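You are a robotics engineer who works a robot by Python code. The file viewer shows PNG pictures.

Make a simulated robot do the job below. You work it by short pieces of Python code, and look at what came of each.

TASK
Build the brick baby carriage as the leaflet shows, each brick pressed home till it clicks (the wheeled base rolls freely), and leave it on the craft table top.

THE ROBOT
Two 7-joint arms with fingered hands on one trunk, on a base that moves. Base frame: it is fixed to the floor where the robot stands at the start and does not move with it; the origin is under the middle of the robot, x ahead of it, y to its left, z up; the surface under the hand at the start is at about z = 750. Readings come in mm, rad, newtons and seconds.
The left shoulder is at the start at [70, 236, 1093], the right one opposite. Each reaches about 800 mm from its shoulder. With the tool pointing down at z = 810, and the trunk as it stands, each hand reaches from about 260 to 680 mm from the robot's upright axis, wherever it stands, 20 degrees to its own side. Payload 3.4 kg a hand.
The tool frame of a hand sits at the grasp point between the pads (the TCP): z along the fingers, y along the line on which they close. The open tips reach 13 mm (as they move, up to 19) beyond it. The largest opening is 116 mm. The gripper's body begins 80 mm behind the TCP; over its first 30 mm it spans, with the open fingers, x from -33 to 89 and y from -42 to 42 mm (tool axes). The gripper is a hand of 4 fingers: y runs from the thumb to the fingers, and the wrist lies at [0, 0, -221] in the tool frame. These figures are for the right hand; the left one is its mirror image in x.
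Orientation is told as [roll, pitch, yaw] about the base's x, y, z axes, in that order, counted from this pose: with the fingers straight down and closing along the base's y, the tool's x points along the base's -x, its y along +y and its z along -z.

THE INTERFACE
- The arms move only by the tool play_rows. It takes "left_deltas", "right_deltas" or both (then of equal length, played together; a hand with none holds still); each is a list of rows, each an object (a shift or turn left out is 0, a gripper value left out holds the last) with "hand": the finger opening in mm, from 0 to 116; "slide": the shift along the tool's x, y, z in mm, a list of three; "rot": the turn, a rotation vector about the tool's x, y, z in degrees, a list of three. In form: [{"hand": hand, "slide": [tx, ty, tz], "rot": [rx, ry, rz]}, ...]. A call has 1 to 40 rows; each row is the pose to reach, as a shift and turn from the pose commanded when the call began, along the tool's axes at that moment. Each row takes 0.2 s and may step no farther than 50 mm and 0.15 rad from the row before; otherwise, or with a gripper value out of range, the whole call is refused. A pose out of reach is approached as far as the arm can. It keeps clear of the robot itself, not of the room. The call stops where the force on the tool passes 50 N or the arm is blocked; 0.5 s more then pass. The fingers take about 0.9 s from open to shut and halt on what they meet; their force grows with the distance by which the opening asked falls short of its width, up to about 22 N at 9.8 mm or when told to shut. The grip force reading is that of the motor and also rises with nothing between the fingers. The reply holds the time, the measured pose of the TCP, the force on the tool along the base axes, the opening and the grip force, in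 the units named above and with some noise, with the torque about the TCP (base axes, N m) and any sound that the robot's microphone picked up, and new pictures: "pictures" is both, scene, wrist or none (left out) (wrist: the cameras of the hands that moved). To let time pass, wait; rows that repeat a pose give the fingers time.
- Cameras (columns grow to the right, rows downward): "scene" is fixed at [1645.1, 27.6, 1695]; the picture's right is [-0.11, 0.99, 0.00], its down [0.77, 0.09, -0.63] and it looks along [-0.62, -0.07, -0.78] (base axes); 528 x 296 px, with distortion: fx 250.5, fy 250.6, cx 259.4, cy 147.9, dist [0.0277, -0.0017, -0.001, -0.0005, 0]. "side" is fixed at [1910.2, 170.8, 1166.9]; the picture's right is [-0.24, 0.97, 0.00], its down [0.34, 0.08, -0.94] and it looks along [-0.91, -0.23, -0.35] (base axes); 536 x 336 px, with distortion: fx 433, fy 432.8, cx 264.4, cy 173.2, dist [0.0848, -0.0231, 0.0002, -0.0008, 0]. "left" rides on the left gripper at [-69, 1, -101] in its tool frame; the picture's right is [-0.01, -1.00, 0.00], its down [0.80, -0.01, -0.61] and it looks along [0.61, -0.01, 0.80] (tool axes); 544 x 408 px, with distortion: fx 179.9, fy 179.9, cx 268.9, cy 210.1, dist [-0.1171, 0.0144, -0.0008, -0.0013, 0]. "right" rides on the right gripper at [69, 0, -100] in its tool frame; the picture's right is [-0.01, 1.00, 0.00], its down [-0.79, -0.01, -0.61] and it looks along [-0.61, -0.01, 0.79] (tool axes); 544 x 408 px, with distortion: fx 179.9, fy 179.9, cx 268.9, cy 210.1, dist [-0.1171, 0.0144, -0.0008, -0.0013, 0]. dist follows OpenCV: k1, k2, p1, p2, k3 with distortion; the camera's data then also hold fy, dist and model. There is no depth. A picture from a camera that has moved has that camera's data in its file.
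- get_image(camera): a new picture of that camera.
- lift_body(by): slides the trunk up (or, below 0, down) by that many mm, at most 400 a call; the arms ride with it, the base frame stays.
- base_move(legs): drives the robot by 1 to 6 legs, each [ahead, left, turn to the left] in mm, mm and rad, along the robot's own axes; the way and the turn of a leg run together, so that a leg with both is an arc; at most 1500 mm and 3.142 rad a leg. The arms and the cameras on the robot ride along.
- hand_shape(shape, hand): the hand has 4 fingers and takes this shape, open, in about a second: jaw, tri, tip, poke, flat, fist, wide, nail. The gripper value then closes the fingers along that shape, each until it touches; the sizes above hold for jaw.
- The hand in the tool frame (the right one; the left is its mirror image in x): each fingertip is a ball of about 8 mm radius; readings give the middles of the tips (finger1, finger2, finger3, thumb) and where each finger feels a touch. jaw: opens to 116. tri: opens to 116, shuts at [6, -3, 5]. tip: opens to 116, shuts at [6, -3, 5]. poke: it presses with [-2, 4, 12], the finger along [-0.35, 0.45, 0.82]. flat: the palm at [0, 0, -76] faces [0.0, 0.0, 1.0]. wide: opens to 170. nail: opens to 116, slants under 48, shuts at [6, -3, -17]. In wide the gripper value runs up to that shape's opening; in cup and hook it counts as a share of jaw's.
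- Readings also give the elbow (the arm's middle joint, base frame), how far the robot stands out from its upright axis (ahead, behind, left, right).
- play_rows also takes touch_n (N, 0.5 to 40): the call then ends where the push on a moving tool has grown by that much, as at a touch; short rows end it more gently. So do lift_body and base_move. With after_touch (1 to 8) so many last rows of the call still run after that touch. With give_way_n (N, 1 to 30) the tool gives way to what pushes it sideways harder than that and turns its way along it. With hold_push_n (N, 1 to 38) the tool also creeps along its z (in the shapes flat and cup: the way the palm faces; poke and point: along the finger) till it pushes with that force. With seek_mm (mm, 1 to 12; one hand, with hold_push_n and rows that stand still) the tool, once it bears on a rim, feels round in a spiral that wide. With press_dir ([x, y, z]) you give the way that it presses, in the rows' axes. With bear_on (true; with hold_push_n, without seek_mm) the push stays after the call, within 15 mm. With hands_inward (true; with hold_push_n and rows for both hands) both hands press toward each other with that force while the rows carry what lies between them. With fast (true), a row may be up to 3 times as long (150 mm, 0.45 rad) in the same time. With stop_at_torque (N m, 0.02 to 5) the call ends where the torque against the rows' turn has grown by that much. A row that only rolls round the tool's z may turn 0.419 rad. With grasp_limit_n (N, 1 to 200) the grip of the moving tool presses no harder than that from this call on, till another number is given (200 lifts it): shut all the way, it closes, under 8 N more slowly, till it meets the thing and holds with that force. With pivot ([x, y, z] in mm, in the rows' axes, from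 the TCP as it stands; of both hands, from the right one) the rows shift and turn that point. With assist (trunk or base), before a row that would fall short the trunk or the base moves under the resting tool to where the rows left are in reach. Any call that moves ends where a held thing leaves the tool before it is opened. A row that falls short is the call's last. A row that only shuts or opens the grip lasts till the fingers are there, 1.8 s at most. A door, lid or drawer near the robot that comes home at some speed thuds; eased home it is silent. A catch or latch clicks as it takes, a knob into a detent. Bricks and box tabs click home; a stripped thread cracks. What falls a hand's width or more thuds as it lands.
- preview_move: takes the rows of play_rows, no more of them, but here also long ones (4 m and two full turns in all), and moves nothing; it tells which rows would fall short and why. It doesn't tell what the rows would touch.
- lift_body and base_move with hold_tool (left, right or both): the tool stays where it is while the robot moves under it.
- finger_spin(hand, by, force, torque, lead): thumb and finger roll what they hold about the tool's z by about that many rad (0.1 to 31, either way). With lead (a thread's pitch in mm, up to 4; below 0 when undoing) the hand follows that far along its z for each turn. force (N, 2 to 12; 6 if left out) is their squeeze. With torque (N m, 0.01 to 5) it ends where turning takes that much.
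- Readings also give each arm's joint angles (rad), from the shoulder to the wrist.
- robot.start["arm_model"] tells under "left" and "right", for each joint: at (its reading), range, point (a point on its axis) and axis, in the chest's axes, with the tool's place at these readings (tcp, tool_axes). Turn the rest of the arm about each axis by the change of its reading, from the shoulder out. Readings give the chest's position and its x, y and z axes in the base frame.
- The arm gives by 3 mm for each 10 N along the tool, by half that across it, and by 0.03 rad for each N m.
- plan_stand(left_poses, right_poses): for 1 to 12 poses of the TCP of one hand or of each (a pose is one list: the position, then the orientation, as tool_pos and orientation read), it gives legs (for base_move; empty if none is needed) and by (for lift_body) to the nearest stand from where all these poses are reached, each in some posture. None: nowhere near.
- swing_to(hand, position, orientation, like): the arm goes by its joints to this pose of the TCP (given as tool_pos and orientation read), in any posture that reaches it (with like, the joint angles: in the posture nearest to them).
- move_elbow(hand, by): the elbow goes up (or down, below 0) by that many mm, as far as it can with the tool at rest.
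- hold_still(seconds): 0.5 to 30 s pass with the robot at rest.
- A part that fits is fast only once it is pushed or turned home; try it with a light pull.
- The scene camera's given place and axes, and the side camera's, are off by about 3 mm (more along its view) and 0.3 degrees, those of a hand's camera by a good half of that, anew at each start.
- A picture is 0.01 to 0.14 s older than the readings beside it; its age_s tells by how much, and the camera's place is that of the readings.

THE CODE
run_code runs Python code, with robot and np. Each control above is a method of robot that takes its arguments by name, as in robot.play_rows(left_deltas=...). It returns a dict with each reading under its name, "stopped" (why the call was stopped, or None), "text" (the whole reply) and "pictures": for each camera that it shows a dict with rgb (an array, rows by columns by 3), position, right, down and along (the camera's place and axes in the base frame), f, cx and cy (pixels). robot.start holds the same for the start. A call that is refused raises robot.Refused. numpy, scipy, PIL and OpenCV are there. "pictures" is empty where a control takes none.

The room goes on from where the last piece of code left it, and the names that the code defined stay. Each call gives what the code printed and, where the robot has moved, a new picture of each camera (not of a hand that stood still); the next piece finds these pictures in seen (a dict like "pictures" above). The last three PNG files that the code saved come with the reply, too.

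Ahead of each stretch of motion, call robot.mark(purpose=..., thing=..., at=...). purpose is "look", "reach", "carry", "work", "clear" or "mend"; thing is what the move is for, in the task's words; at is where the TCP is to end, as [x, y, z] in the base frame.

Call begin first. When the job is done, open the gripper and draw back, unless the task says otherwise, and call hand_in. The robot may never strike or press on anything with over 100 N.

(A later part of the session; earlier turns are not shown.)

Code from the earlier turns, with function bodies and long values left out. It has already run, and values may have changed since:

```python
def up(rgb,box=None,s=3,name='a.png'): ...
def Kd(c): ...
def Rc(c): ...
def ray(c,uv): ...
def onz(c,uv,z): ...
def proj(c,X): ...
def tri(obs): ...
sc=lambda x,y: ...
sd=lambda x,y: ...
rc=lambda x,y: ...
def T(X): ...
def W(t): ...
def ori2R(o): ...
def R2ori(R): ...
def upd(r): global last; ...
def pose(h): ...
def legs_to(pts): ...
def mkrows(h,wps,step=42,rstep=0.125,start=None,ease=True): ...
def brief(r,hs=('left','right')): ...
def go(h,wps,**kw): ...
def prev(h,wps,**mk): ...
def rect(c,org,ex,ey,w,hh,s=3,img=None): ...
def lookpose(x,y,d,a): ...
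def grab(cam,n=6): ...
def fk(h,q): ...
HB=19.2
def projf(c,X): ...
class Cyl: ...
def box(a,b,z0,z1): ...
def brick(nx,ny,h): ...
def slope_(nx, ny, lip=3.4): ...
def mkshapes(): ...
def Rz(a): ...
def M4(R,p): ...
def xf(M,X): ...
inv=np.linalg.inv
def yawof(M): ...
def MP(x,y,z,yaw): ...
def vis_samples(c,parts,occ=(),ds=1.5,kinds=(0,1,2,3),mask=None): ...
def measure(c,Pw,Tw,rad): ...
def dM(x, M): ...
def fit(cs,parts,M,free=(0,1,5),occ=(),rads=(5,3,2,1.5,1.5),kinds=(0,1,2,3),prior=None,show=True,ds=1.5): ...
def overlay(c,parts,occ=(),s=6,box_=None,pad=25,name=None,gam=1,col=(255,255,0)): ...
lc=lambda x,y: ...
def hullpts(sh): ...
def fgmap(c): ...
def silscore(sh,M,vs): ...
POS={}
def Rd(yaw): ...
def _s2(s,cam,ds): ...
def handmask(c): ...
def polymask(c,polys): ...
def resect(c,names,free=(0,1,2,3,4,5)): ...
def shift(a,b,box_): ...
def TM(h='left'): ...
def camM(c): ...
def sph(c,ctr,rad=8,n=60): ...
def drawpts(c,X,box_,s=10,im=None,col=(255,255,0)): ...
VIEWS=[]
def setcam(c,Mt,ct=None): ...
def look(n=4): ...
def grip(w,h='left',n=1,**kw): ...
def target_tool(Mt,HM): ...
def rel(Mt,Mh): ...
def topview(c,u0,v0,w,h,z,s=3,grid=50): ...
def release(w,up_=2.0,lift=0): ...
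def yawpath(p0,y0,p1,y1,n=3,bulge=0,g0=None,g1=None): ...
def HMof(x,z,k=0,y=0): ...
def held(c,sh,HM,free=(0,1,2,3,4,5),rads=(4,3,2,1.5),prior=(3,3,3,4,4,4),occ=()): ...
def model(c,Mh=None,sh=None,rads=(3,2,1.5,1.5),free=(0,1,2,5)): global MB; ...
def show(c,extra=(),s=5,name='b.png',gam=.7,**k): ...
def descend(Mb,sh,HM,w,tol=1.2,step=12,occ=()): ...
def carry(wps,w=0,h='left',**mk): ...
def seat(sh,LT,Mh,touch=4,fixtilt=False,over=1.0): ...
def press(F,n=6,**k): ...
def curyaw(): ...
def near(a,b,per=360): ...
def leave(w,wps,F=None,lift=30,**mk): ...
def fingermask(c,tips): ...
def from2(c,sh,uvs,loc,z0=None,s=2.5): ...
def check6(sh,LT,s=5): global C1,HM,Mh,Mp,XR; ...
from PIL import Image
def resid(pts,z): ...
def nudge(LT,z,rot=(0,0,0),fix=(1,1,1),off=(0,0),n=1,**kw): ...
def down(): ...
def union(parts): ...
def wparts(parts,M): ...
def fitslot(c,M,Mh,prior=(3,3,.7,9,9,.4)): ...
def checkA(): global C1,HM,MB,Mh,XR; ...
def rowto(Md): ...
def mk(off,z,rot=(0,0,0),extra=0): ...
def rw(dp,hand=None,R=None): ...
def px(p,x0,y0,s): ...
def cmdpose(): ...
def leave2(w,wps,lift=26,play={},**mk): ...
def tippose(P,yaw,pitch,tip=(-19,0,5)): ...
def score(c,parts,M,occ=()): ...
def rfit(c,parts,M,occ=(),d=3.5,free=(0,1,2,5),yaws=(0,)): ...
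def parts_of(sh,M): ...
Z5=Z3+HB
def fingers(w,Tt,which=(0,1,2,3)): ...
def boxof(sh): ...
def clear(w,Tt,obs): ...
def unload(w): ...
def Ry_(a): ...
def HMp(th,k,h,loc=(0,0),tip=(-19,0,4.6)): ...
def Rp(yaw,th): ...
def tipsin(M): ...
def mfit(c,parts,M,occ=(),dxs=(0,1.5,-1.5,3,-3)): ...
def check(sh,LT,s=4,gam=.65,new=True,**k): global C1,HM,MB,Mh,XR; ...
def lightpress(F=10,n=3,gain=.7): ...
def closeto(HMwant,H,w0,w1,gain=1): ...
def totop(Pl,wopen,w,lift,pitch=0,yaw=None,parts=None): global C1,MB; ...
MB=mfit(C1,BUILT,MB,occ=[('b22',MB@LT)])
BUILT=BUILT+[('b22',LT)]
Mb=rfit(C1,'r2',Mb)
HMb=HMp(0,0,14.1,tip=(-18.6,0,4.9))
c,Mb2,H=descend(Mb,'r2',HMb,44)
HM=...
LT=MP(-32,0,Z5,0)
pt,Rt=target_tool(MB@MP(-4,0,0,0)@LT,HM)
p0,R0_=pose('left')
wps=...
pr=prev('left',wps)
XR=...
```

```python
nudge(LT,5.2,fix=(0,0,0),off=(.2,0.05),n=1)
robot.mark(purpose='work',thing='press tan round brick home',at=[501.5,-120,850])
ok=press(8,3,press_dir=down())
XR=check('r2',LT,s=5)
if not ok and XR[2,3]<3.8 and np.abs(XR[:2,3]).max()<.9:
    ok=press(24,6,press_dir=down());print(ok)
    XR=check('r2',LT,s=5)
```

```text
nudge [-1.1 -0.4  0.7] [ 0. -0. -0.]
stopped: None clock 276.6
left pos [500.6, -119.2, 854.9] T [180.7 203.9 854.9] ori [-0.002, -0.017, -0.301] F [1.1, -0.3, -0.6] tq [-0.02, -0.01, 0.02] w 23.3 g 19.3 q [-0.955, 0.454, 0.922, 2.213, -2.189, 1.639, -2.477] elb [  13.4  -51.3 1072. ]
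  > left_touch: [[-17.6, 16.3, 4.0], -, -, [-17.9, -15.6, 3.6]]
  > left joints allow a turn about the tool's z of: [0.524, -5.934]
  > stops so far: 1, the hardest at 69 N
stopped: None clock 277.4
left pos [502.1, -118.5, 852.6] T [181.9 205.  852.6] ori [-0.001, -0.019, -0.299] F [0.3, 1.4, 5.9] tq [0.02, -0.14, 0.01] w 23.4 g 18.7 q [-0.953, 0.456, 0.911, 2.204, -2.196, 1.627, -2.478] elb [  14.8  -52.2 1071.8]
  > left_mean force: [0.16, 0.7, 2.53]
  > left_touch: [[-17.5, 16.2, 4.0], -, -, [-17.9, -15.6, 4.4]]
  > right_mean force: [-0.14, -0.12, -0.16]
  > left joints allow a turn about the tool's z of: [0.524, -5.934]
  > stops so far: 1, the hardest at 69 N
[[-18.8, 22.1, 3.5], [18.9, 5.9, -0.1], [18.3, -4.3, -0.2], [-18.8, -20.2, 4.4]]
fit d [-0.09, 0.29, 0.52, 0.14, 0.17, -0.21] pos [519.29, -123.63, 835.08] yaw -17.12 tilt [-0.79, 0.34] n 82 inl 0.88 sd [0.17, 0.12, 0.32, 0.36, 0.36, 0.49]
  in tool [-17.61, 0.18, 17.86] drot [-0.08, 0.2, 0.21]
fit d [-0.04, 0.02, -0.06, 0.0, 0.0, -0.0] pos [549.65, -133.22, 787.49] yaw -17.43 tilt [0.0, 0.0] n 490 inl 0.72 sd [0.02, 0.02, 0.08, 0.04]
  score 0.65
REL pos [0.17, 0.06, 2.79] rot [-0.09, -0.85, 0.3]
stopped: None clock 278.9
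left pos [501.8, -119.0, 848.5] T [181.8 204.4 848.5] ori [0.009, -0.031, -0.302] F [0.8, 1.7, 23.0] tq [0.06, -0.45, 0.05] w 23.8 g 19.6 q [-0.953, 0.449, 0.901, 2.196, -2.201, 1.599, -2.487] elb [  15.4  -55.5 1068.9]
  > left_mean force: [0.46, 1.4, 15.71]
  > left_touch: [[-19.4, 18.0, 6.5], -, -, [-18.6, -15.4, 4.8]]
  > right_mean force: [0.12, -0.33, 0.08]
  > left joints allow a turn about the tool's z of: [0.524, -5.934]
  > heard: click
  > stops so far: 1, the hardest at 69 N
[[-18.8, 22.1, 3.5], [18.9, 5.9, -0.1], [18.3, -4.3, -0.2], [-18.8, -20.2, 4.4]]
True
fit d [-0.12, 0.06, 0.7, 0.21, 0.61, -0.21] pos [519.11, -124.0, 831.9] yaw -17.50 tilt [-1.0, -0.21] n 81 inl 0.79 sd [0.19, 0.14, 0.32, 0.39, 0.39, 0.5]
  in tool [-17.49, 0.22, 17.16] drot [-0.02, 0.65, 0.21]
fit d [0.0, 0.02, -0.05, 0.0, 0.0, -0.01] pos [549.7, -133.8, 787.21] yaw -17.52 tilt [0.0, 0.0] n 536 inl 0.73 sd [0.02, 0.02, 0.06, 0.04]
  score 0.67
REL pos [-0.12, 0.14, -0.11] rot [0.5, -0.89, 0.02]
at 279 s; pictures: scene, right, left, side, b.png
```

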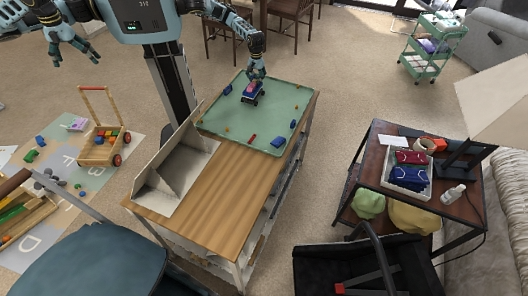

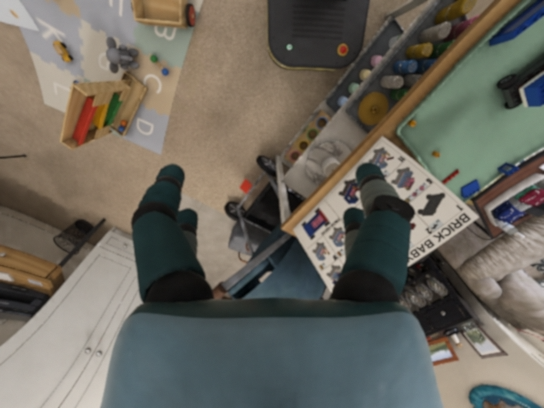

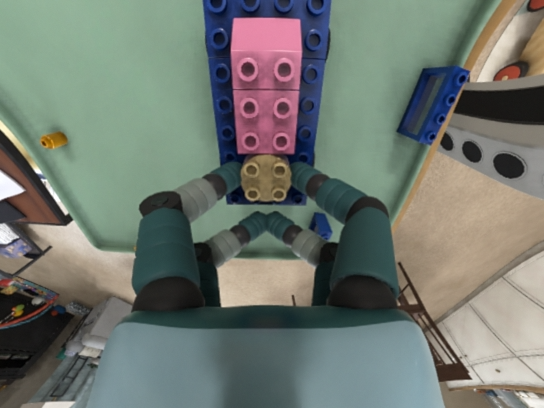

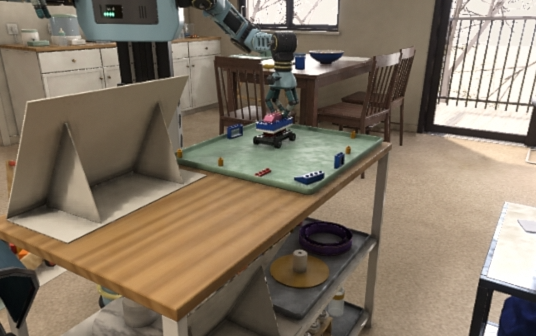

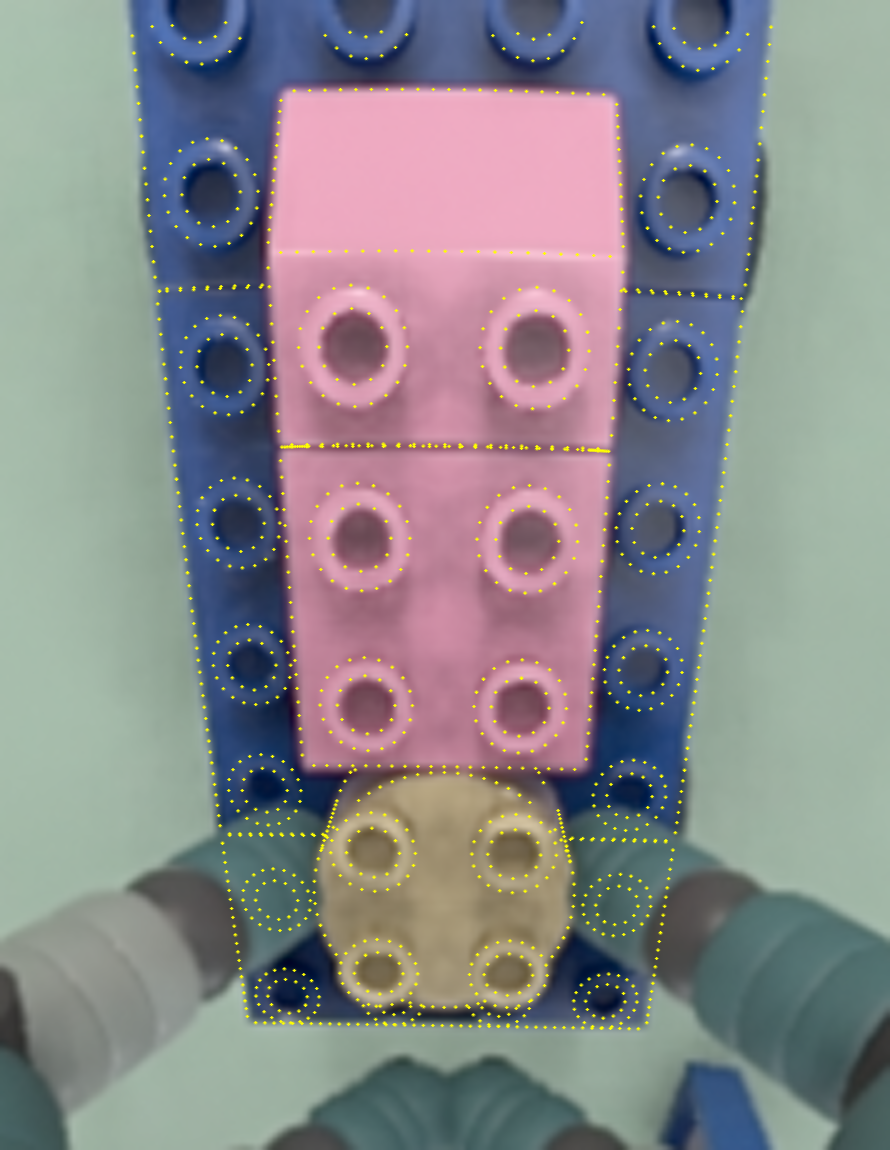

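```python
BUILT=BUILT+[('r2',LT)]
tiles=[]
for nm,sh in (('win4','w4'),('win2A','w2'),('win2B','w2')):
    M_=POS[nm];out={1:[],-1:[]}
    for i,c in enumerate(VIEWS):
        c['R']=Rc(c);cam=xf(inv(M_),c['position']);ctr=xf(M_,np.array([0,0,19.]));dist=np.linalg.norm(c['position']-ctr)
        if (ctr-c['position'])@c['along']<20: continue
        uv=projf(c,ctr[None])[0]
        if not(30<uv[0]<514 and 30<uv[1]<290) or c['mask'][int(uv[1]),int(uv[0])]: continue
        out[int(np.sign(cam[1]))].append((abs(cam[1])/dist**3,i,uv,dist))
    for sgn in (1,-1):
        if out[sgn]:
            s,i,uv,dist=max(out[sgn],key=lambda t:t[0]);h=int(48*180/dist)
            x=np.clip(255*(VIEWS[i]['rgb']/255)**.6,0,255).astype(np.uint8)
            t=Image.fromarray(x).crop((int(uv[0]-h),int(uv[1]-h),int(uv[0]+h),int(uv[1]+h))).resize((480,480),Image.BICUBIC);tiles.append(np.array(t));print(nm,sgn,i,round(dist))
while len(tiles)<6: tiles.append(np.zeros((480,480,3),np.uint8))
Image.fromarray(np.vstack([np.hstack(tiles[:3]),np.hstack(tiles[3:6])])).save('a.png')
import glob;print(glob.glob('*.png'))
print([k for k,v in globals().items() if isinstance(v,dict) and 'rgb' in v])
```

```text
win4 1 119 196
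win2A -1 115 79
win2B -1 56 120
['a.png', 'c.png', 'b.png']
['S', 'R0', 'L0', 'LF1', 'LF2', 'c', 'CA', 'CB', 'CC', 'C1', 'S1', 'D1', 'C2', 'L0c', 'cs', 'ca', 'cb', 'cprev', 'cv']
at 279 s; pictures: a.png
```

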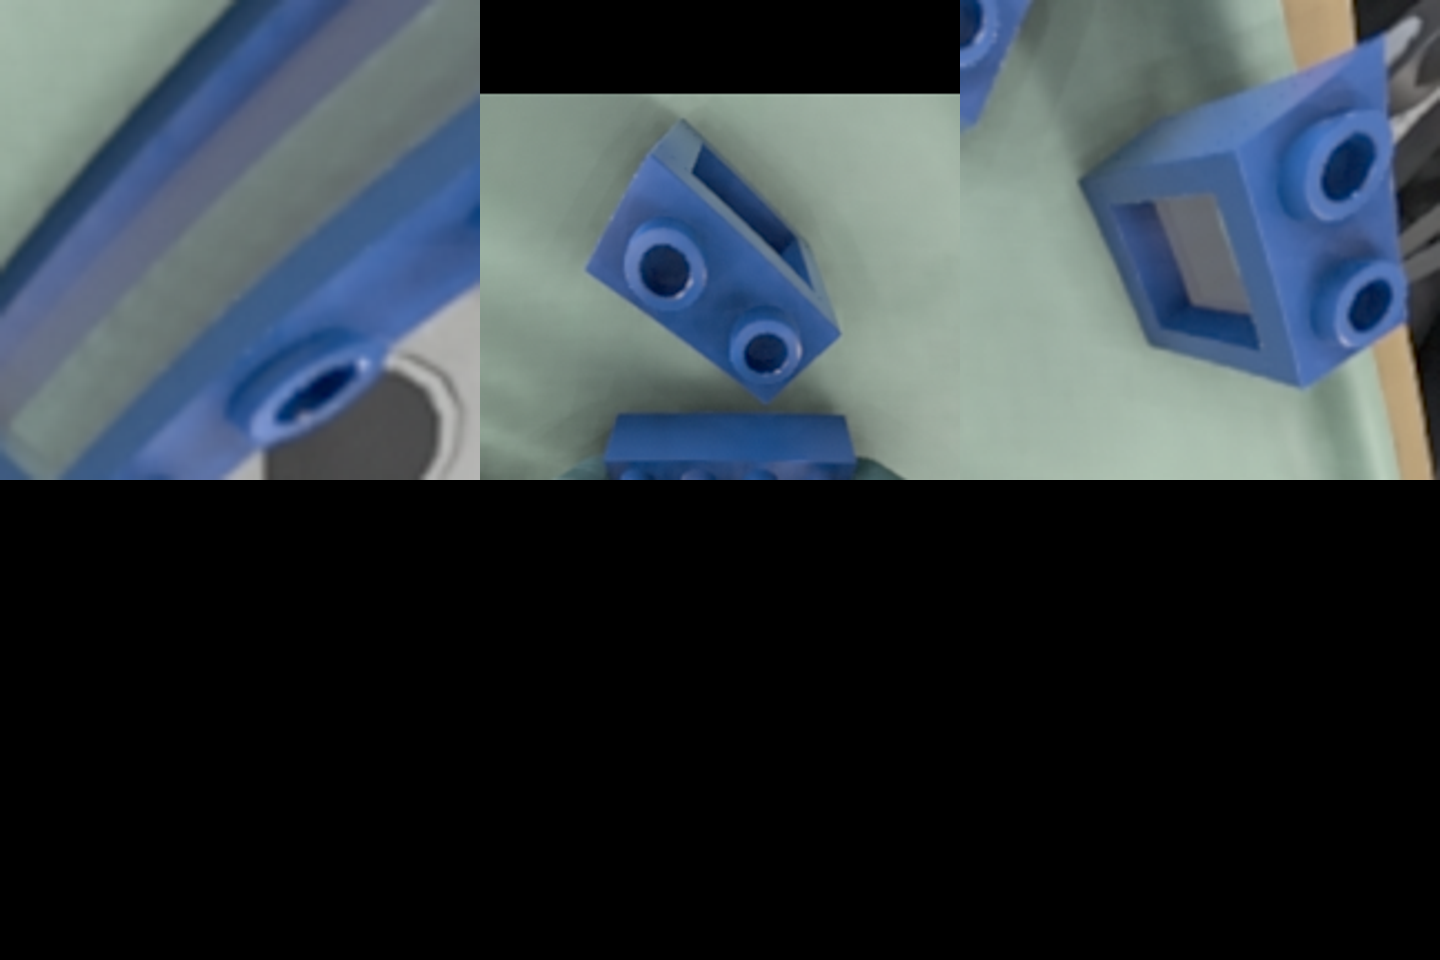

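```python
HW=2*HB
Mb=POS['win2A']@MP(0,0,0,180);print(yawof(Mb))
HMb=HMp(5,-90,30.0,tip=(-18.6,0,4.9));pt,Rt=target_tool(Mb,HMb);p0,_=pose('left');print(pt,T(pt))
wps=[(W([150,185,882]),Rp(8,2),46),(W([105,145,866]),Rp(42,4),46),(pt+[0,0,40],Rt,46)]
pr=prev('left',wps+[(pt,Rt)])
if 'every row' in pr['text']:
    robot.mark(purpose='reach',thing='first small window',at=[float(x) for x in pt])
    r=leave2(44,wps,lift=28,step=32,rstep=.14)
    C1=look();Mb=rfit(C1,'w2',Mb)
    overlay(C1,[('w2',Mb)],s=8,name='b.png',gam=.7)
```

```text
-26.454443983958786
[ 384.9 -171.7  792. ] [ 87.3 117.7 792. ]
every row is in reach
left fingertips at the last pose, as now bent (base frame): [[373.0, -146.0, 780.0], [370.0, -186.0, 787.0], [380.0, -191.0, 787.0], [410.0, -164.0, 779.0]]
stopped: None clock 282.9
left pos [384.1, -171.5, 834.3] T [ 86.5 117.6 834.3] ori [0.011, 0.099, 1.109] F [-0.7, 0.7, -0.6] tq [0.0, 0.01, 0.01] w 45.1 g 0.1 q [-0.897, -0.016, 1.112, 2.25, -2.372, 1.785, -1.546] elb [  62.5 -164.4 1042.8]
  > left joints allow a turn about the tool's z of: [1.571, -4.887]
  > stops so far: 1, the hardest at 69 N
fit d [-0.46, -1.08, -3.44, 0.0, 0.0, -0.34] pos [392.26, -157.1, 752.06] yaw -25.67 tilt [0.0, 0.0] n 126 inl 0.98 sd [0.09, 0.15, 0.39, 0.39]
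score 0.79
at 283 s; pictures: scene, left, side, b.png
```

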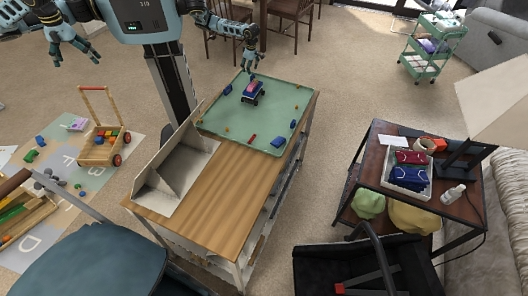

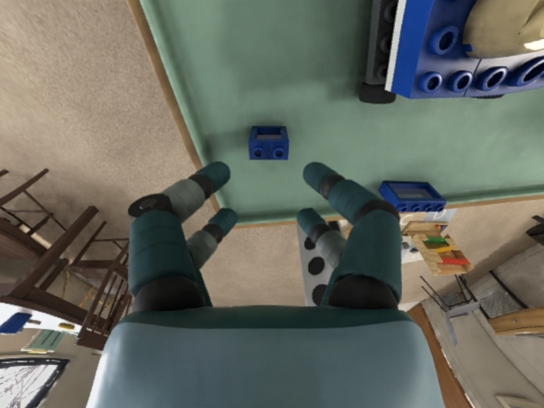

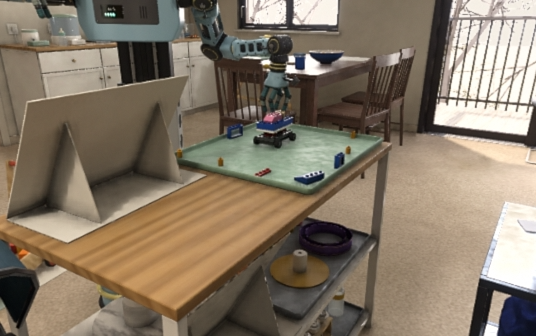

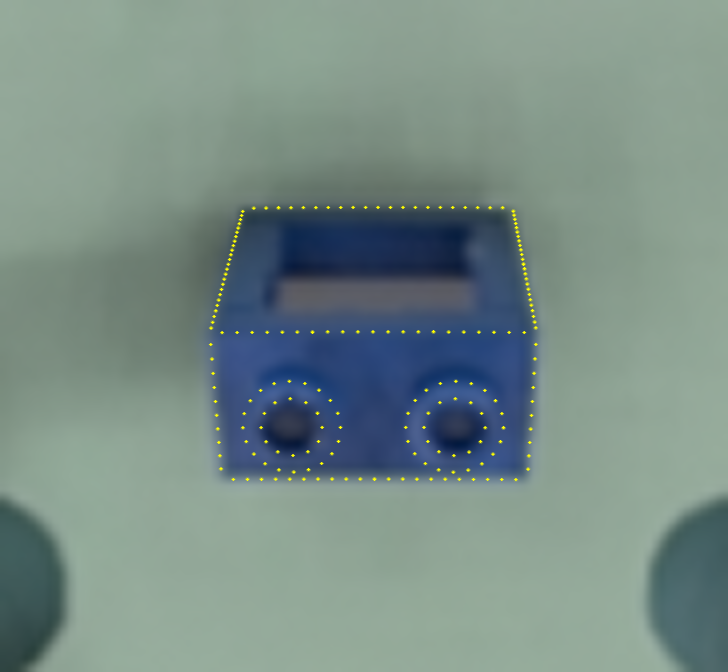

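```python
Mb[2,3]=754.0;Mb=fit(C1,'w2',Mb,rads=(2,1.5,1.5))
c,Mb2,H=descend(Mb,'w2',HMb,44)
Mb2=fit(c,'w2',Mb2,free=(0,1,2,5),rads=(2,1.5,1.5));H=inv(TM())@Mb2
print(tipsin(Mb2))
overlay(c,[('w2',Mb2)],s=6,name='b.png',gam=.7,pad=40)
```

```text
fit d [0.31, 0.64, 0.0, 0.0, 0.0, 0.26] pos [392.57, -156.46, 754.0] yaw -25.41 tilt [0.0, 0.0] n 126 inl 0.93 sd [0.06, 0.07, 0.45]
stopped: None clock 284.2
left pos [385.6, -171.9, 790.9] T [ 88.1 117.7 790.9] ori [0.003, 0.086, 1.129] F [0.5, 0.5, 0.0] tq [0.03, -0.01, 0.0] w 43.2 g 0.1 q [-0.866, -0.047, 1.033, 2.147, -2.45, 1.66, -1.574] elb [  73.2 -166.2 1032.6]
  > left joints allow a turn about the tool's z of: [1.571, -4.887]
  > stops so far: 1, the hardest at 69 N
fit d [1.3, -0.23, 0.0, 0.0, 0.0, -0.45] pos [393.87, -156.69, 754.0] yaw -25.86 tilt [0.0, 0.0] n 115 inl 0.91 sd [0.05, 0.06, 0.38]
fit d [0.09, 0.17, 0.37, 0.0, 0.0, 0.01] pos [393.96, -156.52, 754.37] yaw -25.86 tilt [0.0, 0.0] n 115 inl 0.96 sd [0.07, 0.11, 0.21, 0.36]
  before closing: in tool [-20.55, -1.08, 34.89] want [-21.2   0.   34.8]
fit d [0.03, 0.05, 0.12, 0.0, 0.0, -0.0] pos [393.98, -156.47, 754.48] yaw -25.86 tilt [0.0, 0.0] n 115 inl 0.96 sd [0.07, 0.12, 0.23, 0.36]
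[[-30.6   0.9  30.4]
 [-31.2 -37.2  33.3]
 [ 29.6 -36.5  33.2]
 [ 28.9   1.2  30.3]]
at 284 s; pictures: scene, left, side, b.png
```

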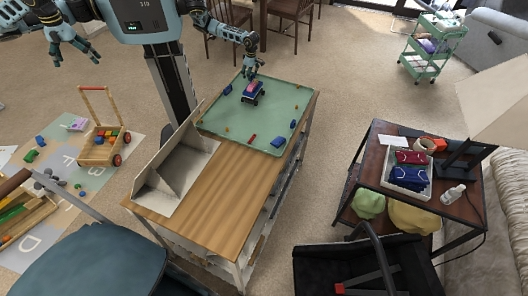

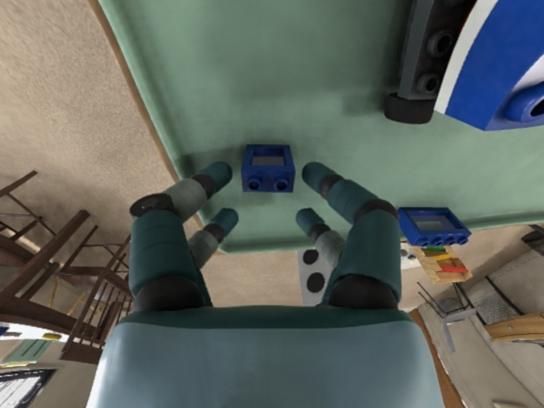

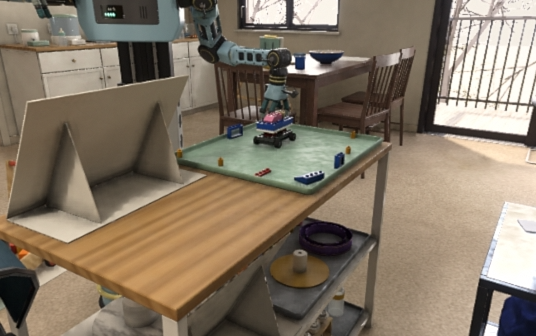

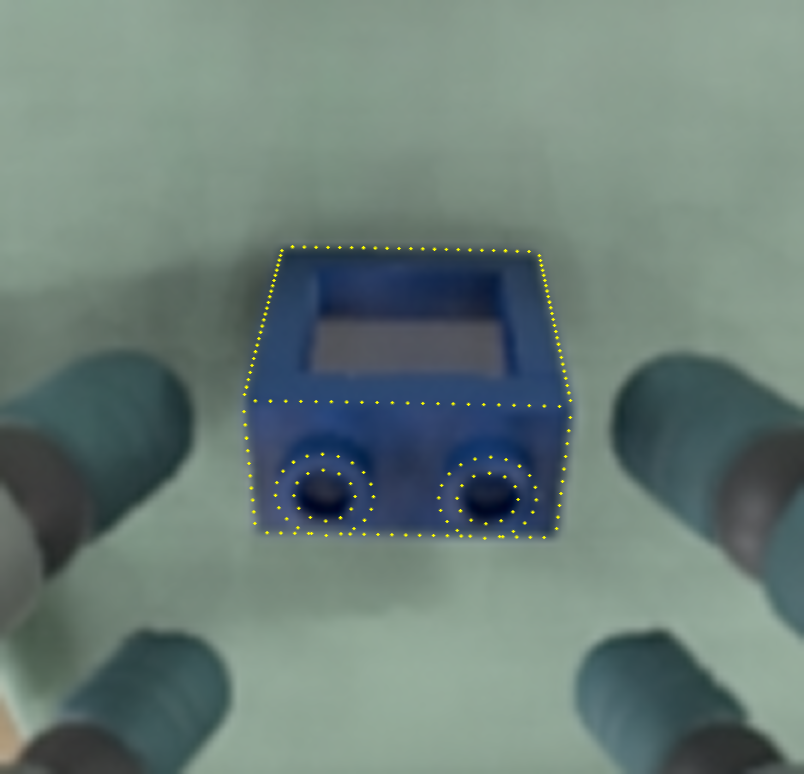

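```python
rows=[{'slide':[.4,-.7,0],'hand':38},{'slide':[.4,-.7,0],'hand':16},{'slide':[.4,-.7,0],'hand':16}]
r=upd(robot.play_rows(left_deltas=rows));brief(r,('left',));print(r['left_fingertips'])
C1=look();Mh,HM=held(C1,'w2',HMb);print(tipsin(Mh))
overlay(C1,[('w2',Mh)],s=6,name='b.png',gam=.7,pad=40)
```

```text
stopped: None clock 285.7
left pos [386.2, -174.4, 789.9] T [ 89.4 115.5 789.9] ori [0.005, 0.086, 1.129] F [-0.6, 0.6, 0.2] tq [-0.03, 0.02, -0.03] w 23.4 g 21.0 q [-0.867, -0.051, 1.031, 2.15, -2.452, 1.658, -1.573] elb [  73.2 -166.2 1032.6]
  > left_mean force: [0.0, -0.01, 0.29]
  > left_touch: [[-19.2, 16.7, 3.3], -, -, [-18.2, -14.8, 5.5]]
  > right_mean force: [-0.03, 0.18, 0.05]
  > left joints allow a turn about the tool's z of: [1.571, -4.887]
  > stops so far: 1, the hardest at 69 N
[[-19.1, 22.2, 3.8], [19.2, 10.0, 1.2], [18.7, -8.8, 1.9], [-18.6, -19.5, 5.1]]
fit d [-0.96, 0.06, 0.03, 0.3, 0.12, -0.04] pos [392.84, -157.86, 753.45] yaw -25.38 tilt [0.35, -0.49] n 91 inl 0.98 sd [0.12, 0.15, 0.34, 0.23, 0.27, 0.4]
  in tool [-20.85, 0.89, 34.79] drot [-0.24, -0.22, 0.02]
[[-21.4   1.1  30.9]
 [ -9.2 -36.8  37.1]
 [  9.6 -36.4  36.4]
 [ 20.3   0.5  29.9]]
at 286 s; pictures: scene, left, side, b.png
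```

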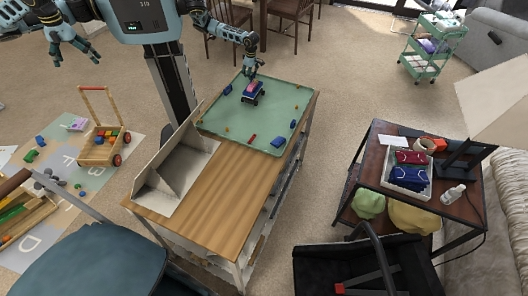

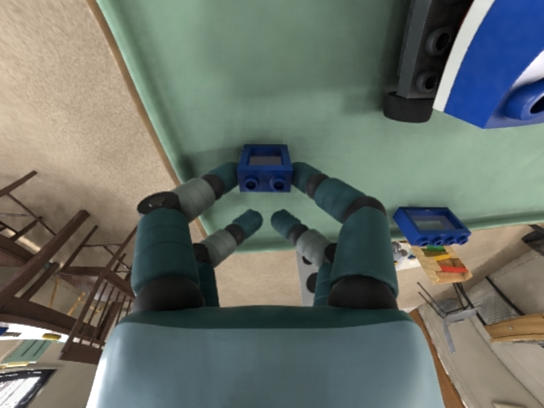

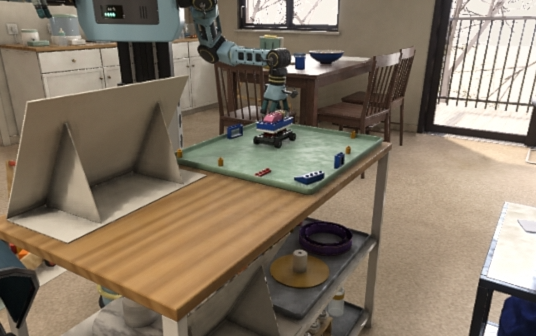

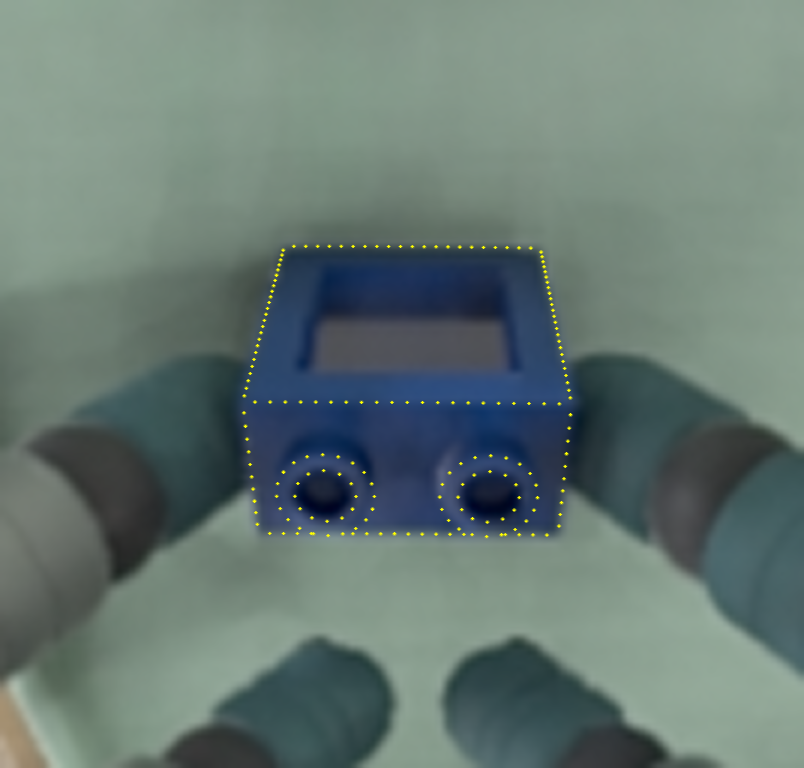

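```python
MB[2,3]=787.5
LT=MP(-32,24,Z5,0)
def at(dx,dy,dz): return target_tool(MB@MP(dx,dy,dz,0)@LT,HM)
p0,R0_=pose('left');pt,Rt=at(0,0,0)
wps=[(p0+[0,0,16],R0_),(p0+[12,16,70],Rp(66,5)),at(-55,12,24),at(-14,12,20),at(0,4,11)]
pr=prev('left',wps)
if 'every row' in pr['text']:
    robot.mark(purpose='carry',thing='first small window',at=[float(x) for x in pt])
    r=carry(wps,w=12,step=28,rstep=.14);print(r['left_fingertips'])
    XR=check('w2',LT,s=5)
```

```text
every row is in reach
left fingertips at the last pose, as now bent (base frame): [[507.0, -89.0, 876.0], [508.0, -129.0, 882.0], [525.0, -134.0, 882.0], [547.0, -101.0, 876.0]]
stopped: None clock 288.3
left pos [523.1, -114.1, 881.8] T [200.5 215.8 881.8] ori [-0.009, 0.092, 1.265] F [0.1, -0.2, 0.6] tq [0.02, -0.01, -0.02] w 23.0 g 21.7 q [-0.845, 0.578, 0.927, 2.155, -2.098, 1.81, -0.846] elb [  24.1   -6.4 1062.6]
  > left_touch: [[-18.7, 17.2, 4.4], -, -, [-19.2, -14.6, 4.0]]
  > left joints allow a turn about the tool's z of: [2.269, -4.014]
  > stops so far: 1, the hardest at 69 N
[[-19.1, 22.2, 3.8], [19.4, 5.6, -0.8], [19.0, -4.7, -1.4], [-18.8, -19.4, 4.2]]
fit d [0.41, 0.76, 2.37, -0.96, -0.89, 0.51] pos [528.24, -96.41, 847.61] yaw -17.00 tilt [-1.15, 1.09] n 98 inl 0.85 sd [0.13, 0.15, 0.35, 0.23, 0.26, 0.41]
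  in tool [-21.48, 0.71, 32.35] drot [1.19, 0.65, -0.41]
fit d [-0.02, 0.01, 0.04, 0.0, 0.0, -0.0] pos [549.03, -133.02, 788.22] yaw -17.30 tilt [0.0, 0.0] n 722 inl 0.84 sd [0.04, 0.05, 0.11, 0.04]
  score 0.62
REL pos [1.27, 4.78, 14.59] rot [-0.7, -1.42, 0.29]
at 288 s; pictures: scene, left, side, b.png
```

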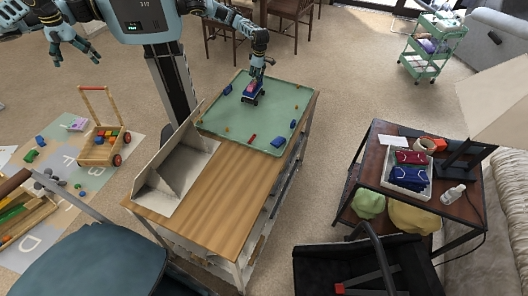

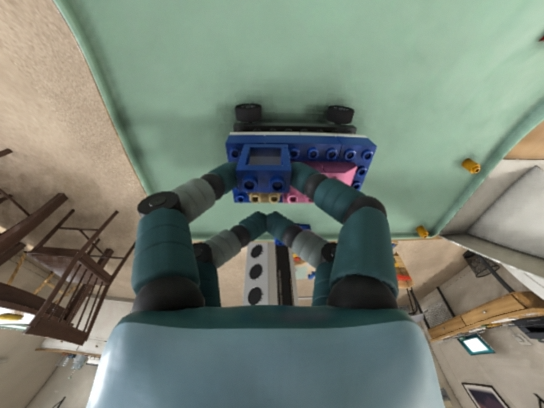

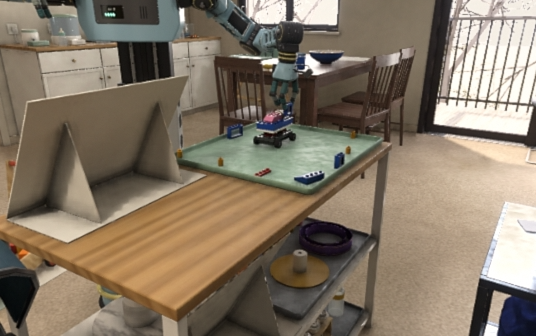

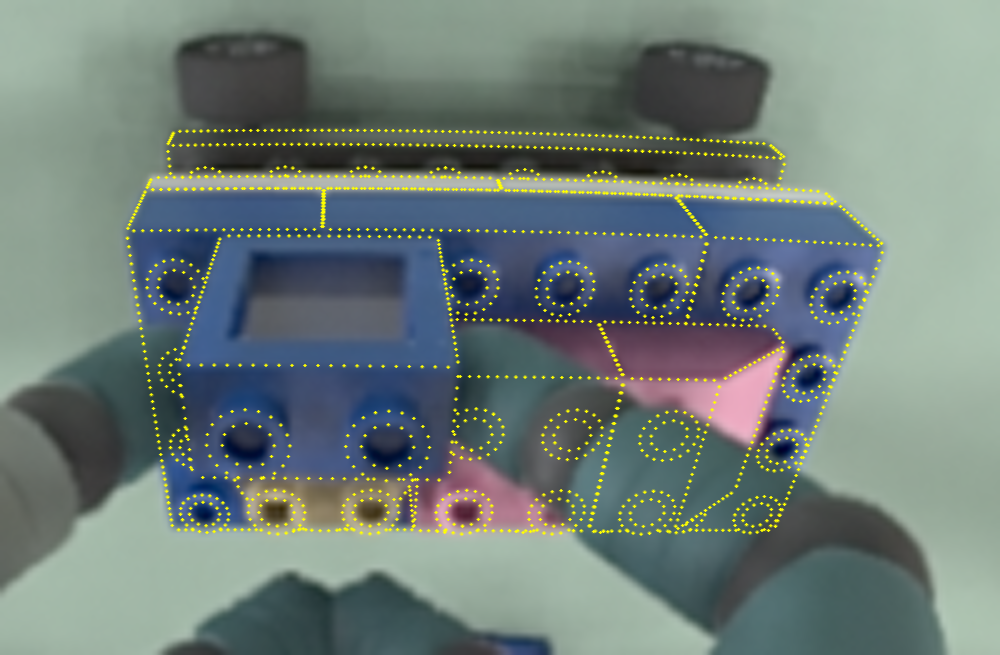

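```python
nudge(LT,6.8,fix=(.6,.6,.8),off=(.15,.7),n=3)
XR=check('w2',LT,s=6)
```

```text
nudge [3.6 0.7 8.3] [-0.9 -0.4  0.2]
stopped: None clock 289.4
left pos [521.2, -117.3, 873.6] T [199.7 212.1 873.6] ori [0.001, 0.089, 1.265] F [-0.3, -0.1, -0.3] tq [0.01, 0.02, -0.02] w 23.0 g 21.5 q [-0.857, 0.565, 0.908, 2.161, -2.121, 1.789, -0.846] elb [  22.4  -16.3 1068. ]
  > left_touch: [[-19.3, 16.8, 4.1], -, -, [-18.9, -14.3, 3.3]]
  > left joints allow a turn about the tool's z of: [2.269, -4.014]
  > stops so far: 1, the hardest at 69 N
fit d [0.03, 0.16, 0.08, 0.05, -0.09, -0.04] pos [526.1, -99.26, 839.55] yaw -17.09 tilt [-0.74, 0.7] n 96 inl 0.92 sd [0.12, 0.14, 0.34, 0.23, 0.26, 0.41]
  in tool [-21.63, 0.73, 32.25] drot [0.06, -0.07, 0.05]
fit d [0.01, -0.02, -0.03, 0.0, 0.0, -0.01] pos [549.8, -133.23, 787.79] yaw -17.37 tilt [0.0, 0.0] n 721 inl 0.86 sd [0.04, 0.05, 0.09, 0.04]
  score 0.62
REL pos [-0.77, 1.35, 6.97] rot [-0.45, -0.91, 0.27]
at 289 s; pictures: scene, left, side, b.png
```

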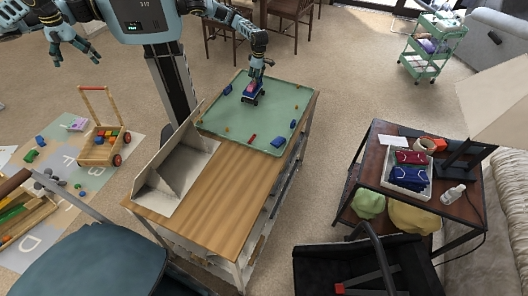

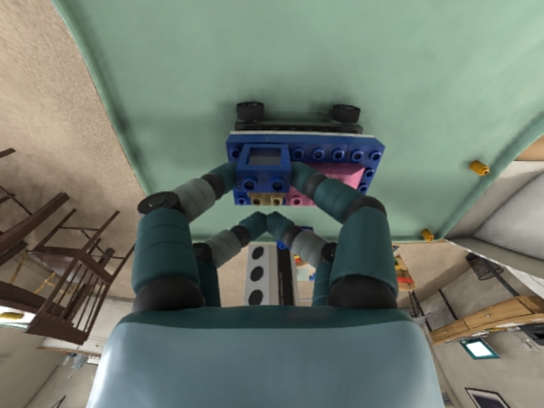

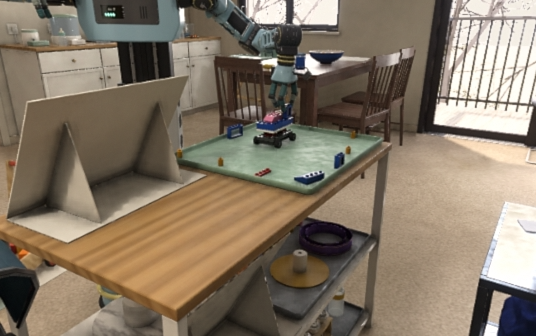

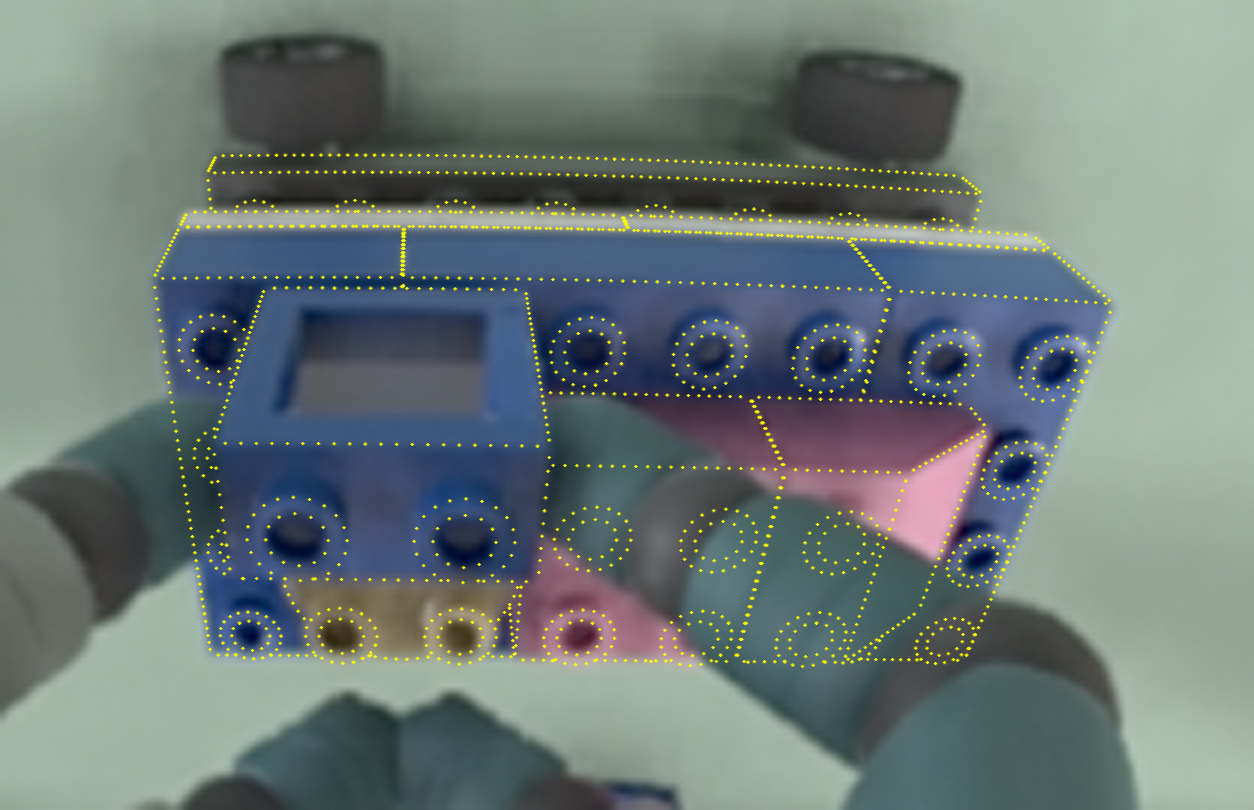

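```python
nudge(LT,6.0,fix=(0,.5,.5),off=(-.05,.3),n=1)
XR=check('w2',LT,s=6)
if abs(XR[0,3])<.5 and -.3<XR[1,3]<.75:
    robot.mark(purpose='work',thing='press first small window home',at=[521.5,-118.5,867])
    ok=lightpress(5,3,.3)
    XR=check('w2',LT,s=6)
```

```text
nudge [ 1.  -0.9  1.1] [-0.5  0.   0.1]
stopped: None clock 290.5
left pos [521.3, -119.3, 872.7] T [200.4 210.3 872.7] ori [0.015, 0.083, 1.264] F [-0.5, -0.3, -0.3] tq [-0.02, 0.0, 0.01] w 23.0 g 21.7 q [-0.859, 0.569, 0.895, 2.169, -2.135, 1.789, -0.831] elb [  23.7  -15.7 1067.6]
  > left_touch: [[-18.2, 17.4, 4.7], -, -, [-18.6, -14.9, 3.0]]
  > left joints allow a turn about the tool's z of: [2.269, -4.014]
  > stops so far: 1, the hardest at 69 N
fit d [-0.03, -0.04, -0.36, 0.29, -0.02, -0.19] pos [525.82, -100.97, 838.42] yaw -17.42 tilt [-0.1, -0.15] n 96 inl 0.91 sd [0.12, 0.14, 0.35, 0.22, 0.27, 0.41]
  in tool [-21.61, 0.74, 32.61] drot [-0.08, -0.28, 0.18]
fit d [-0.03, 0.0, -0.01, 0.0, 0.0, -0.01] pos [548.93, -133.47, 788.12] yaw -17.50 tilt [0.0, 0.0] n 735 inl 0.82 sd [0.04, 0.05, 0.09, 0.04]
  score 0.60
REL pos [0.18, 0.05, 5.5] rot [0.18, -0.05, 0.08]
stopped: None clock 291.4
left pos [521.7, -118.6, 870.3] T [200.6 211.1 870.3] ori [0.015, 0.083, 1.264] F [-0.4, 0.3, 4.1] tq [0.1, -0.01, -0.01] w 23.3 g 22.4 q [-0.859, 0.567, 0.888, 2.164, -2.14, 1.78, -0.834] elb [  20.9  -18.3 1064.3]
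  > left_mean force: [0.11, 0.48, 1.16]
  > left_touch: [[-18.9, 16.9, 3.7], -, -, [-18.9, -14.0, 4.1]]
  > right_mean force: [0.09, 0.05, 0.23]
  > left joints allow a turn about the tool's z of: [2.269, -4.014]
  > stops so far: 1, the hardest at 69 N
fit d [0.05, 0.15, 0.6, -0.17, 0.05, 0.22] pos [526.27, -100.12, 836.62] yaw -17.20 tilt [-0.05, 0.01] n 96 inl 0.92 sd [0.13, 0.14, 0.34, 0.24, 0.27, 0.42]
  in tool [-21.73, 0.75, 32.0] drot [0.02, 0.18, -0.22]
fit d [-0.03, 0.0, 0.0, 0.0, 0.0, -0.01] pos [549.4, -132.54, 788.4] yaw -17.48 tilt [0.0, 0.0] n 726 inl 0.83 sd [0.04, 0.04, 0.09, 0.04]
  score 0.61
REL pos [0.2, -0.02, 3.42] rot [0.0, -0.06, 0.28]
at 291 s; pictures: scene, left, side, b.png
```

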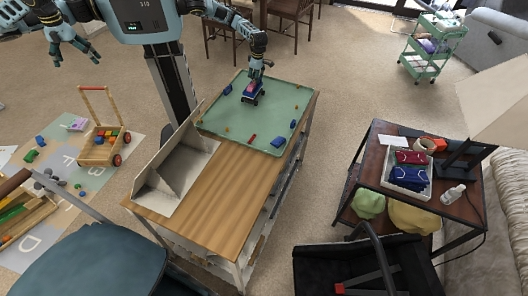

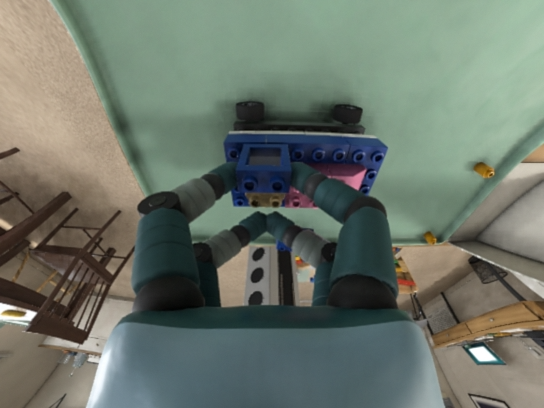

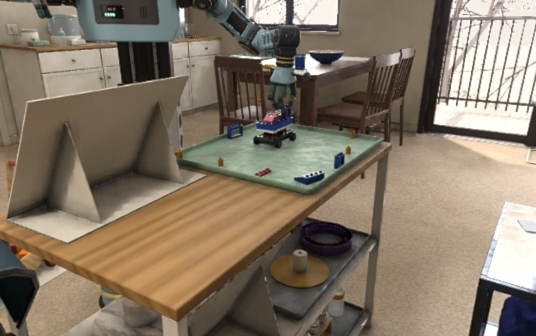

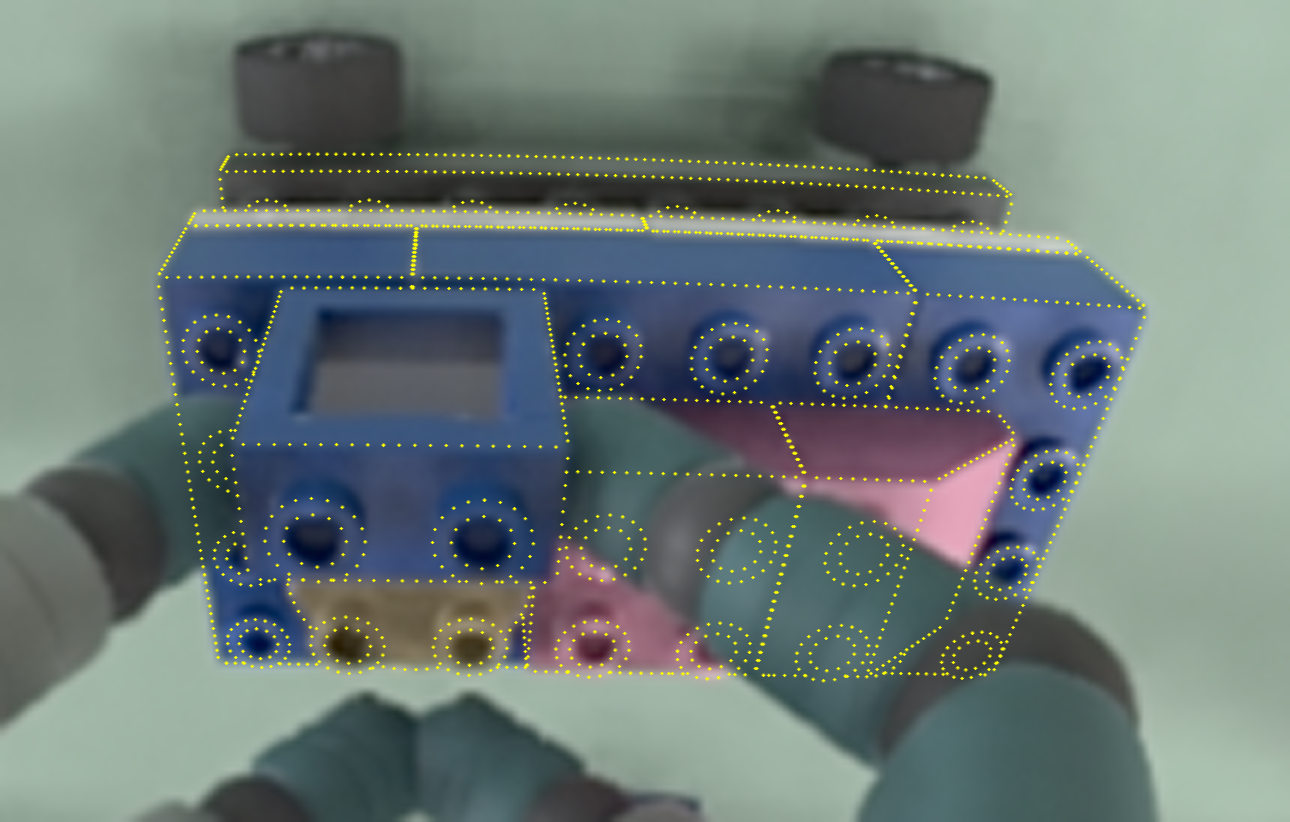

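```python
ok=press(14,5,press_dir=down());print(ok)
XR=check('w2',LT,s=6)
```

```text
stopped: None clock 292.9
left pos [521.3, -119.4, 864.8] T [200.4 210.2 864.8] ori [0.013, 0.075, 1.267] F [1.0, 0.9, 11.7] tq [0.17, -0.05, -0.01] w 23.5 g 21.9 q [-0.86, 0.564, 0.876, 2.162, -2.154, 1.763, -0.834] elb [  20.5  -15.  1064.4]
  > left_mean force: [0.23, 0.78, 7.4]
  > left_touch: [[-18.4, 17.1, 3.7], -, -, [-19.8, -14.1, 3.0]]
  > right_mean force: [0.02, -0.06, -0.12]
  > left joints allow a turn about the tool's z of: [2.269, -4.014]
  > heard: click
  > stops so far: 1, the hardest at 69 N
[[-19.1, 22.2, 3.8], [19.4, 5.6, -0.8], [19.0, -4.7, -1.4], [-18.8, -19.4, 4.2]]
True
fit d [-0.54, -2.42, 2.03, -6.0, 1.96, -0.04] pos [525.42, -103.09, 833.31] yaw -17.04 tilt [1.66, 5.6] n 89 inl 0.69 sd [0.17, 0.2, 0.43, 0.31, 0.4, 0.49]
  in tool [-19.11, 0.56, 30.15] drot [-0.08, 6.31, 0.11]
fit d [-0.03, -0.02, -0.06, 0.0, 0.0, -0.01] pos [549.2, -133.25, 786.79] yaw -17.33 tilt [0.0, 0.0] n 726 inl 0.83 sd [0.04, 0.04, 0.09, 0.03]
  score 0.60
REL pos [0.31, -2.29, 1.72] rot [-5.85, -0.07, 0.29]
at 293 s; pictures: scene, left, side, b.png
```

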